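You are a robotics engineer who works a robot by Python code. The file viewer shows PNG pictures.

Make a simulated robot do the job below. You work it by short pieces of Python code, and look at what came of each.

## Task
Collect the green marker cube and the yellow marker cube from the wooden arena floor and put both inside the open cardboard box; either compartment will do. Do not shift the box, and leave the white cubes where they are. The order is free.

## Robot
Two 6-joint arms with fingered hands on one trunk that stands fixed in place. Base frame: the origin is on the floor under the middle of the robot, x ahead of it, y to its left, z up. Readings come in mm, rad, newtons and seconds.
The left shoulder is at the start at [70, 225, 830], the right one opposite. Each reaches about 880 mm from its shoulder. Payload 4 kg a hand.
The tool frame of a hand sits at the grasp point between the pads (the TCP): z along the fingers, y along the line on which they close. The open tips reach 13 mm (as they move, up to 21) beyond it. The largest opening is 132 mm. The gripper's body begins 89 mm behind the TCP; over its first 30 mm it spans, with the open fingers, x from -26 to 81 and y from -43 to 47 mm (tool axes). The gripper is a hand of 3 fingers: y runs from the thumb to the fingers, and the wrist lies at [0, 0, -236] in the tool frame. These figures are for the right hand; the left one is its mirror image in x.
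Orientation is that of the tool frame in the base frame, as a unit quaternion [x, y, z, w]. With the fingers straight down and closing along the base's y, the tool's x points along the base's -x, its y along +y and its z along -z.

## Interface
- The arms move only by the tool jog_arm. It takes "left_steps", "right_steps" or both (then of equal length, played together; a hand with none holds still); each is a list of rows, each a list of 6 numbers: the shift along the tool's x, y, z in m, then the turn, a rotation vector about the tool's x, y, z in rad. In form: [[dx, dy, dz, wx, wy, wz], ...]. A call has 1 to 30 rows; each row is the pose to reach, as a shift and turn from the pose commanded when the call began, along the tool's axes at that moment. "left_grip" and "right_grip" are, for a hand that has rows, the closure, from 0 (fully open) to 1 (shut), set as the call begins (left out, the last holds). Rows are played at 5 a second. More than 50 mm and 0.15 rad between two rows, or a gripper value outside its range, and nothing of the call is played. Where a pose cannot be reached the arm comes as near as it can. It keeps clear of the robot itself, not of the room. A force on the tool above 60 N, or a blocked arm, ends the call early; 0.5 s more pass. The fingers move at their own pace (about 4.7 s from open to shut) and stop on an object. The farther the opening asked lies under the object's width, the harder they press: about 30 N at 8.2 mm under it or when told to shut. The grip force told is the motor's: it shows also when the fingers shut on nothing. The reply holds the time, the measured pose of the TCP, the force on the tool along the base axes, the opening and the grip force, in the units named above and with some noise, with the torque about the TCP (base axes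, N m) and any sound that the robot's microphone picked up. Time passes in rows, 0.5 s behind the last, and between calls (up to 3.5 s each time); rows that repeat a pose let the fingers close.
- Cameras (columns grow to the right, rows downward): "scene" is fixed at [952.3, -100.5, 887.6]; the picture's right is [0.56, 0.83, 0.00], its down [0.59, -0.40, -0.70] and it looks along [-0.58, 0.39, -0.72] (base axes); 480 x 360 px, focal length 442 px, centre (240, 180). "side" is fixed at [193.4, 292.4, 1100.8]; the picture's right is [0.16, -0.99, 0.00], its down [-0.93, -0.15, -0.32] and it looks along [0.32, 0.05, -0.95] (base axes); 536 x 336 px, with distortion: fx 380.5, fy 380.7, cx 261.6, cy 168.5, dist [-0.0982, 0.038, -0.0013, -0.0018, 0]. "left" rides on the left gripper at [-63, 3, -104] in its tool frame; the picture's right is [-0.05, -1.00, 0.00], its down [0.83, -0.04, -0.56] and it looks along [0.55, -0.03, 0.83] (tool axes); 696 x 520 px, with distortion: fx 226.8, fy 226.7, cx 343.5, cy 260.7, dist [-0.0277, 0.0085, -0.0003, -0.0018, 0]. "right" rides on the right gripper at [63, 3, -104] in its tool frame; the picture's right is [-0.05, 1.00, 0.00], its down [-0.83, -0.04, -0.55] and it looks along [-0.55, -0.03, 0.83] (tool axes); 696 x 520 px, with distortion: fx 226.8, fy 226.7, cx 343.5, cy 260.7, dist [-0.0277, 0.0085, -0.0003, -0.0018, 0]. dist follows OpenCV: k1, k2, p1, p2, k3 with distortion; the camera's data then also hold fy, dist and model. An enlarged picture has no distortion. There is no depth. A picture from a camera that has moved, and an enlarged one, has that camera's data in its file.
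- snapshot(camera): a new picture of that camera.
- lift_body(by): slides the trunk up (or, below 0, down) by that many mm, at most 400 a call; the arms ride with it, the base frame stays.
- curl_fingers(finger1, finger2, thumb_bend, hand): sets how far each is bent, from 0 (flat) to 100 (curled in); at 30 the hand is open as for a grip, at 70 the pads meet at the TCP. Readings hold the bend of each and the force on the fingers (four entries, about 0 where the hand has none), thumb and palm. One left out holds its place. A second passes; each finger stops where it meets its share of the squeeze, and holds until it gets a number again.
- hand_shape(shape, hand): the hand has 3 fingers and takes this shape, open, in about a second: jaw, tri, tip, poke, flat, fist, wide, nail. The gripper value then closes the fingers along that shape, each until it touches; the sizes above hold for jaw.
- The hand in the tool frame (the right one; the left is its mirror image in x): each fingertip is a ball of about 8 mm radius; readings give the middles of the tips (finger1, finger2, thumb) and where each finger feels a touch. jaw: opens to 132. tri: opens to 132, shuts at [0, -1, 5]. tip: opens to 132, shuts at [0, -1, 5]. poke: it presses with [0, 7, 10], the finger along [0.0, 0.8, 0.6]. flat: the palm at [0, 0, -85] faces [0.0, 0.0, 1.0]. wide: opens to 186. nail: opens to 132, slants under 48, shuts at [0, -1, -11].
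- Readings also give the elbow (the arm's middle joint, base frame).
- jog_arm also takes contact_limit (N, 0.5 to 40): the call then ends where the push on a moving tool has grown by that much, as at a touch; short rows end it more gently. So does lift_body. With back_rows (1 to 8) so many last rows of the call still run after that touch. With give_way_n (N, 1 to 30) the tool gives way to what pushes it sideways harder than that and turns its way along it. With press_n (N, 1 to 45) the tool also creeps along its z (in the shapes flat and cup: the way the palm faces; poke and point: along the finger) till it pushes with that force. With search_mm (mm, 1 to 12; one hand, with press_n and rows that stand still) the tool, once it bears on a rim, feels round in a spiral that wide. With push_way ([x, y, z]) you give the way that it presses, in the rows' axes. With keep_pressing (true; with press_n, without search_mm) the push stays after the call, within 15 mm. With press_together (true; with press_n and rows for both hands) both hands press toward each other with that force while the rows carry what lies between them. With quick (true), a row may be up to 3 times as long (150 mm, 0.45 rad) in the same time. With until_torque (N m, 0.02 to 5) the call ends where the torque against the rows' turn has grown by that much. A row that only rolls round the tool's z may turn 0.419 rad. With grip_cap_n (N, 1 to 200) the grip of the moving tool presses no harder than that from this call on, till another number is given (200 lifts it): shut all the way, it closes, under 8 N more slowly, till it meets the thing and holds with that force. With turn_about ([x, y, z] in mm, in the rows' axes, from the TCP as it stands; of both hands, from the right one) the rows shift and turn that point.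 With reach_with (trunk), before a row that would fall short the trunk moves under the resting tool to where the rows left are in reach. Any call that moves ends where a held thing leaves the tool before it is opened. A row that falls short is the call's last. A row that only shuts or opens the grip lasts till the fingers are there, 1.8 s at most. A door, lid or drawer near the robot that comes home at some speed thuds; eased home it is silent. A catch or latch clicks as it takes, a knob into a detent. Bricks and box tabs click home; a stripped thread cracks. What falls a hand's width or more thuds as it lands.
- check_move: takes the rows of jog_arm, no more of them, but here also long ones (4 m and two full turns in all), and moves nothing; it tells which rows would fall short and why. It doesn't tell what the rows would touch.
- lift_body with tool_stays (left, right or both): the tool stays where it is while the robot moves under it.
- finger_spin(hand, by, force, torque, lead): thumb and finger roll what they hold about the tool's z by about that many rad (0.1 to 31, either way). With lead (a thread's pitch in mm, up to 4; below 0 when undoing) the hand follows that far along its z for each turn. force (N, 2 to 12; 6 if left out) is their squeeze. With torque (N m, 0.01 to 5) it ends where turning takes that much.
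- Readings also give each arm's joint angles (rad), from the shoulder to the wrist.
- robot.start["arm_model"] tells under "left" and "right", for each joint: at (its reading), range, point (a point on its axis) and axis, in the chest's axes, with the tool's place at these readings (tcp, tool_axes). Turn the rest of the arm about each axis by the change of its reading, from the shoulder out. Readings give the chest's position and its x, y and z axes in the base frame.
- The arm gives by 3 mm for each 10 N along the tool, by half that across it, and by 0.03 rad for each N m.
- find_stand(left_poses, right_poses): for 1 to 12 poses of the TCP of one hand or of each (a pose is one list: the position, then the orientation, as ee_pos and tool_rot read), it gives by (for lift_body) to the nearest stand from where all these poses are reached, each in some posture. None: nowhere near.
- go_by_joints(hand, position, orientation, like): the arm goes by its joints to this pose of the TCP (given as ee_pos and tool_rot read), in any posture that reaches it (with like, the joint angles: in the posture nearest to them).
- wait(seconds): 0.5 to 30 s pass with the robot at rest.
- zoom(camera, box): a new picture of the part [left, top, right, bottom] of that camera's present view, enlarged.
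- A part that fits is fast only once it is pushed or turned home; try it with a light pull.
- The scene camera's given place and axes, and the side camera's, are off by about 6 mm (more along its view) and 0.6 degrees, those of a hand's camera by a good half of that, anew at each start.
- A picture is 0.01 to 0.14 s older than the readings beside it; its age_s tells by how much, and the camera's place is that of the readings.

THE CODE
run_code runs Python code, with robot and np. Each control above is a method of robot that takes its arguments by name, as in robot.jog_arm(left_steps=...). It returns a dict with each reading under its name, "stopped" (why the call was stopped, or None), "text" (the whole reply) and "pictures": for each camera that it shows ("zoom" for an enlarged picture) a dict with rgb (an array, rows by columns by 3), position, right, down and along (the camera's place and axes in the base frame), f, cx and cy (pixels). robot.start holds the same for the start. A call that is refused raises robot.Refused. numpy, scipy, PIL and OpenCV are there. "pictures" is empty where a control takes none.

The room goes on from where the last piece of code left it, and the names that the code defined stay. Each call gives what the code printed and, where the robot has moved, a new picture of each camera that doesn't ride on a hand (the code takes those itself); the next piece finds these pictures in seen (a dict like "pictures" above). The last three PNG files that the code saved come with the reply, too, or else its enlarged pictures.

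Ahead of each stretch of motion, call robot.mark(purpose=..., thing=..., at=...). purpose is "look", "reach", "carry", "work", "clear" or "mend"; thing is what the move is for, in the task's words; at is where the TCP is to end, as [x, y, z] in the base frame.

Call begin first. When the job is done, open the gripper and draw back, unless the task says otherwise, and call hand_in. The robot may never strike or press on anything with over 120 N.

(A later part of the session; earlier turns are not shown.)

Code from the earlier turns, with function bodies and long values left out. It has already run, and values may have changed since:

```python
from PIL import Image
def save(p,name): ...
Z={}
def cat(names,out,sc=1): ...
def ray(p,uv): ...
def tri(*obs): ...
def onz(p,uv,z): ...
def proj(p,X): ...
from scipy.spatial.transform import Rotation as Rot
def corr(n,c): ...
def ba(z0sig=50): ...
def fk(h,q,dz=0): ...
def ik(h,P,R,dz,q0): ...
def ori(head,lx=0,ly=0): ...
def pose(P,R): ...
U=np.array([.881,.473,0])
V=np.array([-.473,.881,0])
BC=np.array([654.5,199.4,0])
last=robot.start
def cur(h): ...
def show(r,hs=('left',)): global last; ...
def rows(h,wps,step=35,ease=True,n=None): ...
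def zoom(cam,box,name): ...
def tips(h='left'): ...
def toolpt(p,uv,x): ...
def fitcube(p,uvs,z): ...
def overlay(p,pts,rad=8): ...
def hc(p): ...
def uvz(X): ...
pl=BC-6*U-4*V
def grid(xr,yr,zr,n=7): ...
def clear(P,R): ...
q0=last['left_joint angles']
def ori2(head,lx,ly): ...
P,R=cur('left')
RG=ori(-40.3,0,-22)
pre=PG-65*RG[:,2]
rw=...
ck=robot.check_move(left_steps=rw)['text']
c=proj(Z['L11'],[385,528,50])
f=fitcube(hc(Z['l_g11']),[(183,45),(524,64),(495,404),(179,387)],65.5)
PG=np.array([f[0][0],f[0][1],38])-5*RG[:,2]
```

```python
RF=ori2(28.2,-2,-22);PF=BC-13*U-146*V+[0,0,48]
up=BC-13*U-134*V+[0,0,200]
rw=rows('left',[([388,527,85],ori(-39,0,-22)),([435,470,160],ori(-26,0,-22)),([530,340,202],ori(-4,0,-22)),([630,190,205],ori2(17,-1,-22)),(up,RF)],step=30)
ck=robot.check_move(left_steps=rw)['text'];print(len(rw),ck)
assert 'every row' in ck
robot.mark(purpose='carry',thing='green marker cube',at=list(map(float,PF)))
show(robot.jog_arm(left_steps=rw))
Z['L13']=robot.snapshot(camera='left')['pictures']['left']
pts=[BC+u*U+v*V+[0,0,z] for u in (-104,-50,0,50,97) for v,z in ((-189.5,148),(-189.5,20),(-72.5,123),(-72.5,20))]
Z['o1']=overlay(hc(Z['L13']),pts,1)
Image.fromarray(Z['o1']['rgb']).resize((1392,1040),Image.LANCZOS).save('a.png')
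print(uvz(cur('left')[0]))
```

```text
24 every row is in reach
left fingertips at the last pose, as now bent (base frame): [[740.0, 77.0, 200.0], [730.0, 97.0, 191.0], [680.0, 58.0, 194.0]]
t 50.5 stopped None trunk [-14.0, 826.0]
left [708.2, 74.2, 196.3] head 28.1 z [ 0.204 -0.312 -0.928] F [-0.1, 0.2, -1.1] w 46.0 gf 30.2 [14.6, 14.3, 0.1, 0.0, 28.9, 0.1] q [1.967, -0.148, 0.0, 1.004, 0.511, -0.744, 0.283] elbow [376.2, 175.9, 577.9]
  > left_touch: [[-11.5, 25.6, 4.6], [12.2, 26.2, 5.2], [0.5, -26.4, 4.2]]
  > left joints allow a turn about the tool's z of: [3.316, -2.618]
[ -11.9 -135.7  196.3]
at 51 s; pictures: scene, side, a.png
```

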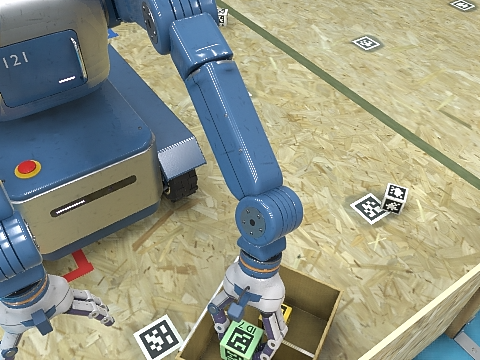

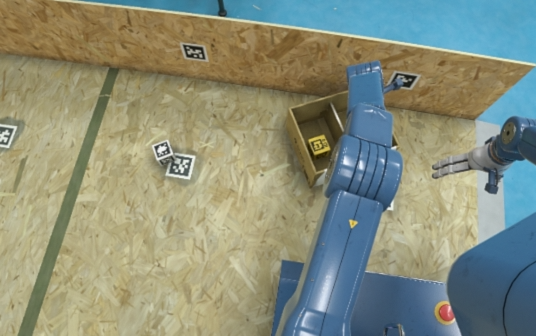

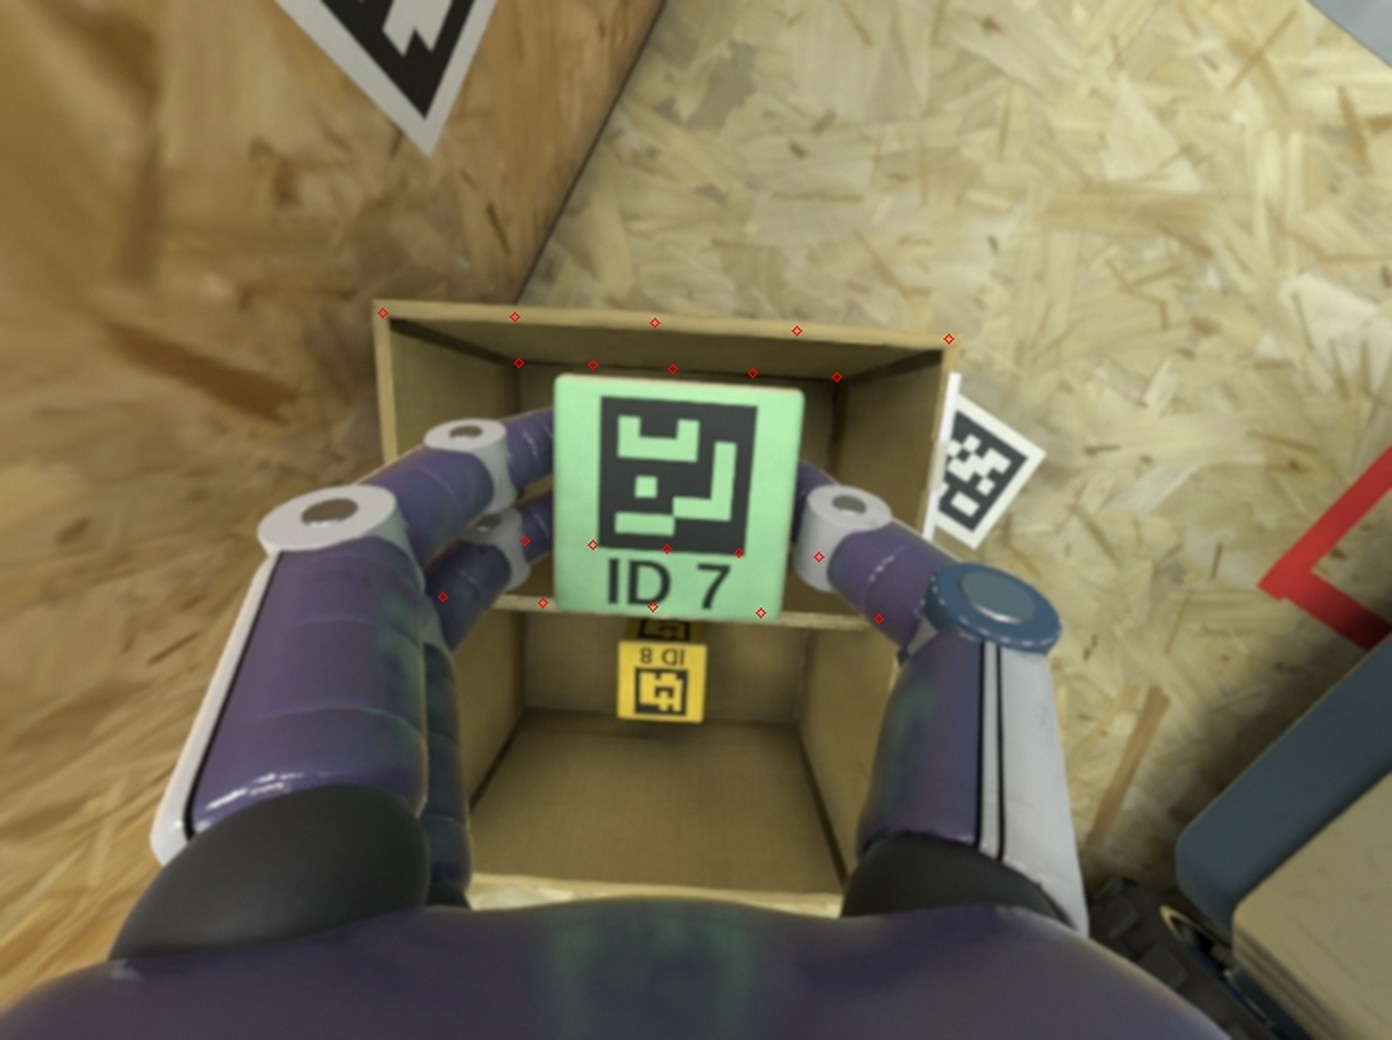

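```python
PF=BC-11*U-146*V+[0,0,48]
mid=PF+2*V+[0,0,15]
print(clear(mid,RF)[:3])
rw=rows('left',[(mid,RF)],step=23)
ck=robot.check_move(left_steps=rw)['text'];assert 'every row' in ck
robot.mark(purpose='carry',thing='green marker cube',at=list(map(float,PF)))
show(robot.jog_arm(left_steps=rw));print(uvz(cur('left')[0]),clear(*cur('left'))[:3])
assert last['stopped'] is None and np.linalg.norm(last['left_ft_force'])<3
show(robot.jog_arm(left_steps=rows('left',[(PF-[0,0,6],RF)],n=8,ease=False),contact_limit=2.5))
print(uvz(cur('left')[0]),clear(*cur('left'))[:4])
Z['L14']=robot.snapshot(camera='left')['pictures']['left'];zoom('scene',[170,243,345,360],'sc_b4');cat(['L14','sc_b4'],'a.png')
```

```text
[(14.8, ('fing', 'near')), (14.8, ('palm', 'div')), (17.6, ('prox', 'div'))]
t 52.5 stopped None trunk [-14.0, 826.0]
left [710.5, 67.5, 66.7] head 28.1 z [ 0.203 -0.317 -0.926] F [0.0, 0.6, 0.2] w 46.0 gf 29.8 [14.5, 14.4, 0.0, 0.0, 28.9, 0.1] q [1.58, -0.14, 0.0, 0.656, 0.457, -0.696, 0.3] elbow [388.8, 180.5, 453.7]
  > left_touch: [[-11.1, 26.1, 4.7], [12.2, 26.2, 5.3], [0.2, -25.8, 3.7]]
  > left joints allow a turn about the tool's z of: [3.316, -2.618]
[ -13.1 -142.7   66.7] [(13.0, ('fing', 'near')), (15.5, ('palm', 'div')), (17.7, ('prox', 'div'))]
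t 54.7 stopped stopped in row 8 (left hand): the force on the tool changed by as much as was asked; the commanded pose now lies on the row's line, as far along as the tool got trunk [-14.0, 826.0]
left [715.3, 64.9, 48.4] head 28.0 z [ 0.203 -0.32  -0.925] F [-0.1, -0.2, 1.0] w 46.0 gf 30.3 [14.6, 14.3, 0.0, 0.0, 29.1, 0.0] q [1.475, -0.138, 0.0, 0.497, 0.412, -0.747, 0.344] elbow [385.0, 181.3, 424.2]
  > left_touch: [[-12.0, 25.3, 4.8], [12.2, 26.3, 5.4], [0.5, -26.7, 4.2]]
  > left joints allow a turn about the tool's z of: [3.316, -2.618]
  > stopped in row 8 (left hand): the force on the tool changed by as much as was asked; the commanded pose now lies on the row's line, as far along as the tool got
[ -10.1 -147.3   48.4] [(11.6, ('cam', 'out')), (12.0, ('palm', 'div')), (16.0, ('fing', 'near')), (17.7, ('tips', 'out'))]
at 55 s; pictures: scene, side, a.png
```

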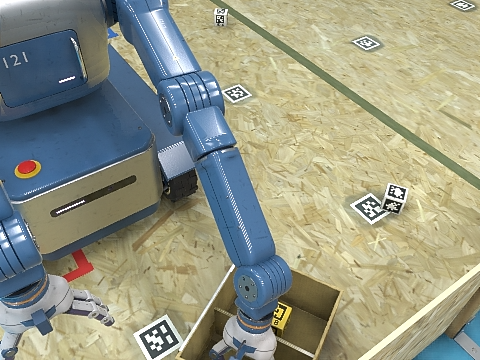

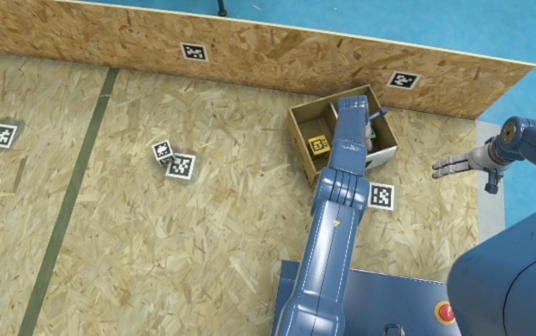

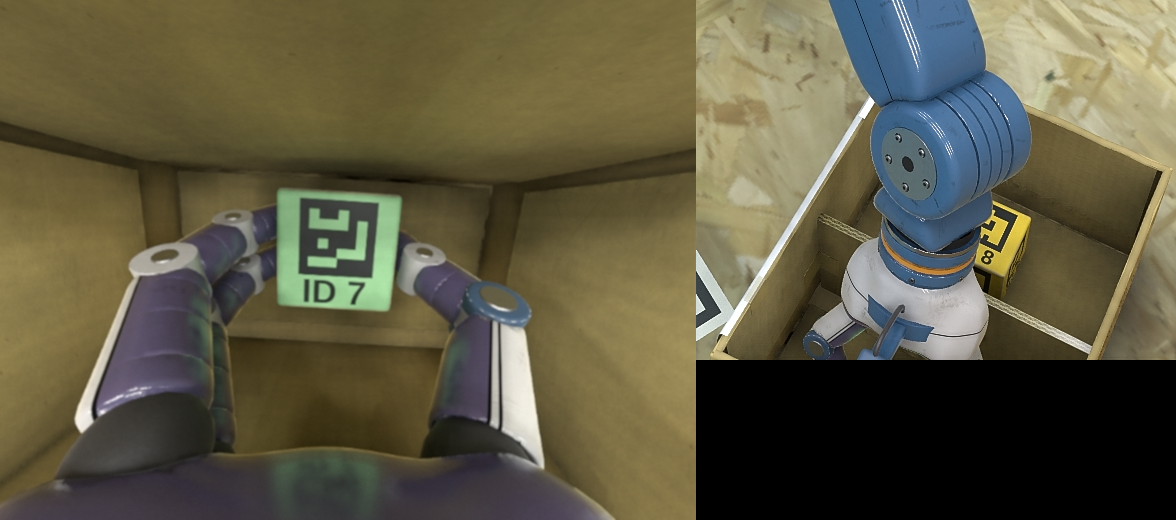

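```python
end=[610,190,280]
robot.mark(purpose='clear',thing='green marker cube',at=end)
show(robot.jog_arm(left_steps=[[0]*6],left_grip=0.48))
assert last['left_grip_width']>63
rw=rows('left',[(BC-10*U-131*V+[0,0,185],RF)],step=28)
assert 'every row' in robot.check_move(left_steps=rw)['text']
show(robot.jog_arm(left_steps=rw))
assert last['stopped'] is None
Z['L15']=robot.snapshot(camera='left')['pictures']['left']
rw=rows('left',[(end,RF)],step=38)
ck=robot.check_move(left_steps=rw)['text'];assert 'every row' in ck,ck
show(robot.jog_arm(left_steps=rw,left_grip=0.0),('left','right'))
Z['L16']=robot.snapshot(camera='left')['pictures']['left'];cat(['L15','L16'],'a.png')
zoom('scene',[165,240,355,360],'sc_be');zoom('scene',[345,180,415,230],'sc_we');cat(['sc_b','sc_be','sc_w','sc_we'],'b.png')
```

```text
t 55.8 stopped None trunk [-14.0, 826.0]
left [715.5, 64.8, 48.2] head 28.1 z [ 0.205 -0.317 -0.926] F [-0.5, 0.0, 0.4] w 68.5 gf 0.0 [0.1, 0.0, 0.0, 0.0, 0.1, 0.0] q [1.475, -0.138, 0.0, 0.497, 0.412, -0.744, 0.344] elbow [385.0, 181.3, 424.2]
  > left joints allow a turn about the tool's z of: [3.316, -2.618]
t 57.6 stopped None trunk [-14.0, 826.0]
left [707.0, 80.9, 184.1] head 28.2 z [ 0.207 -0.318 -0.925] F [-0.4, 0.2, 0.1] w 68.7 gf 0.2 [0.0, 0.0, 0.1, 0.0, 0.0, 0.1] q [1.944, -0.136, 0.0, 1.009, 0.524, -0.719, 0.255] elbow [379.2, 181.3, 569.3]
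  > left joints allow a turn about the tool's z of: [3.316, -2.618]
t 59.6 stopped None trunk [-14.0, 826.0]
left [609.6, 190.1, 279.9] head 28.6 z [ 0.208 -0.314 -0.926] F [-0.1, 1.3, -0.1] w 131.2 gf 0.0 [0.0, 0.1, 0.0, 0.0, 0.0, 0.0] q [2.416, 0.117, 0.0, 1.63, 0.44, -0.62, 0.065] elbow [302.5, 265.1, 699.6]
right [559.3, -160.0, 228.2] head 89.8 z [-0.002 -0.002 -1.   ] F [0.0, -0.7, 0.2] w 131.9 gf 0.0 [0.0, 0.1, 0.0, 0.1, 0.0, 0.1] q [2.349, -0.194, 0.0, 1.623, 0.204, -0.707, -1.581] elbow [318.7, -163.7, 684.8]
  > left joints allow a turn about the tool's z of: [2.967, -2.793]
at 60 s; pictures: scene, side, a.png, b.png
```

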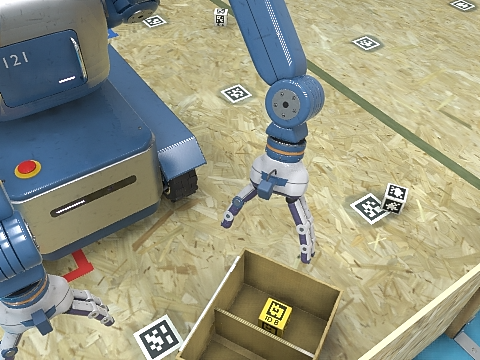

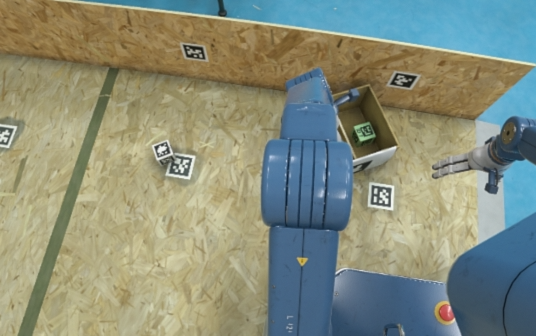

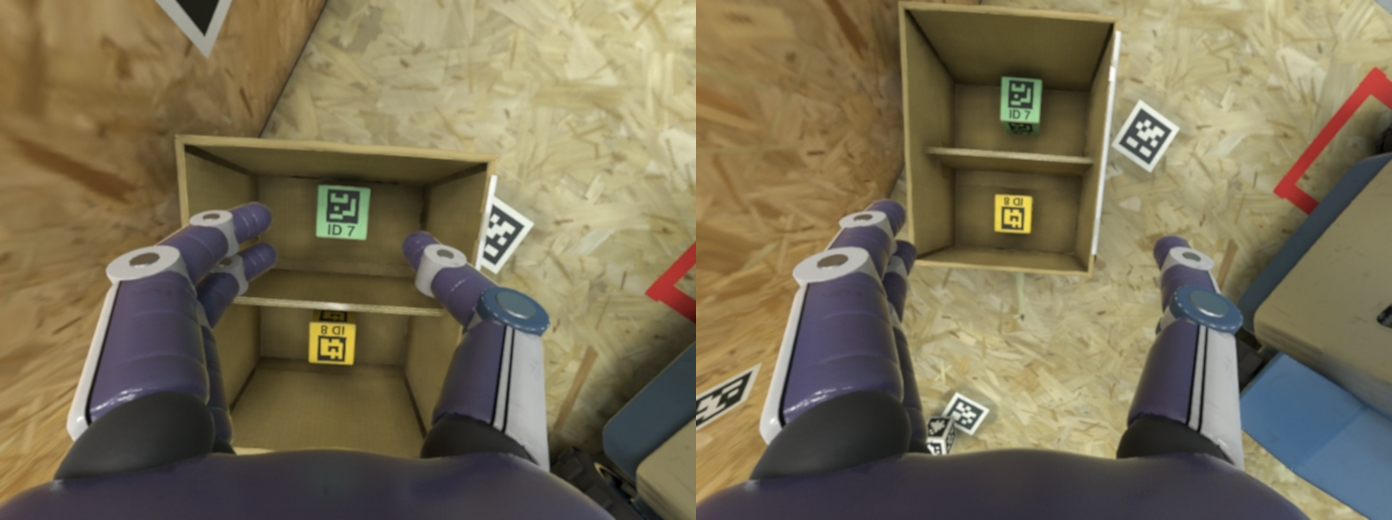

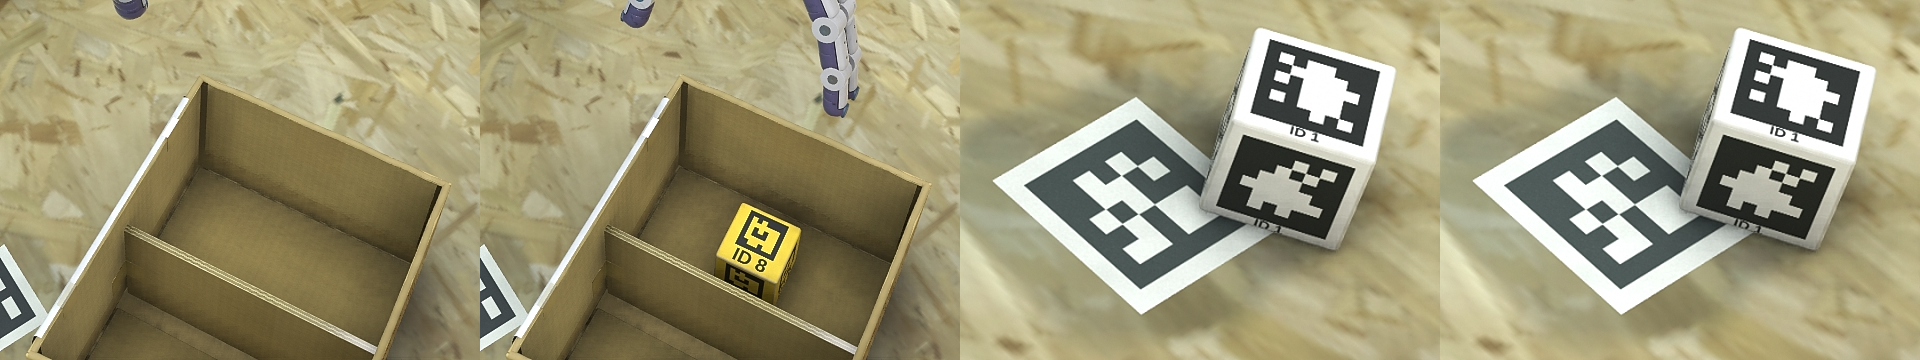

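Request:
hand_in()

```text
Handed in.
```

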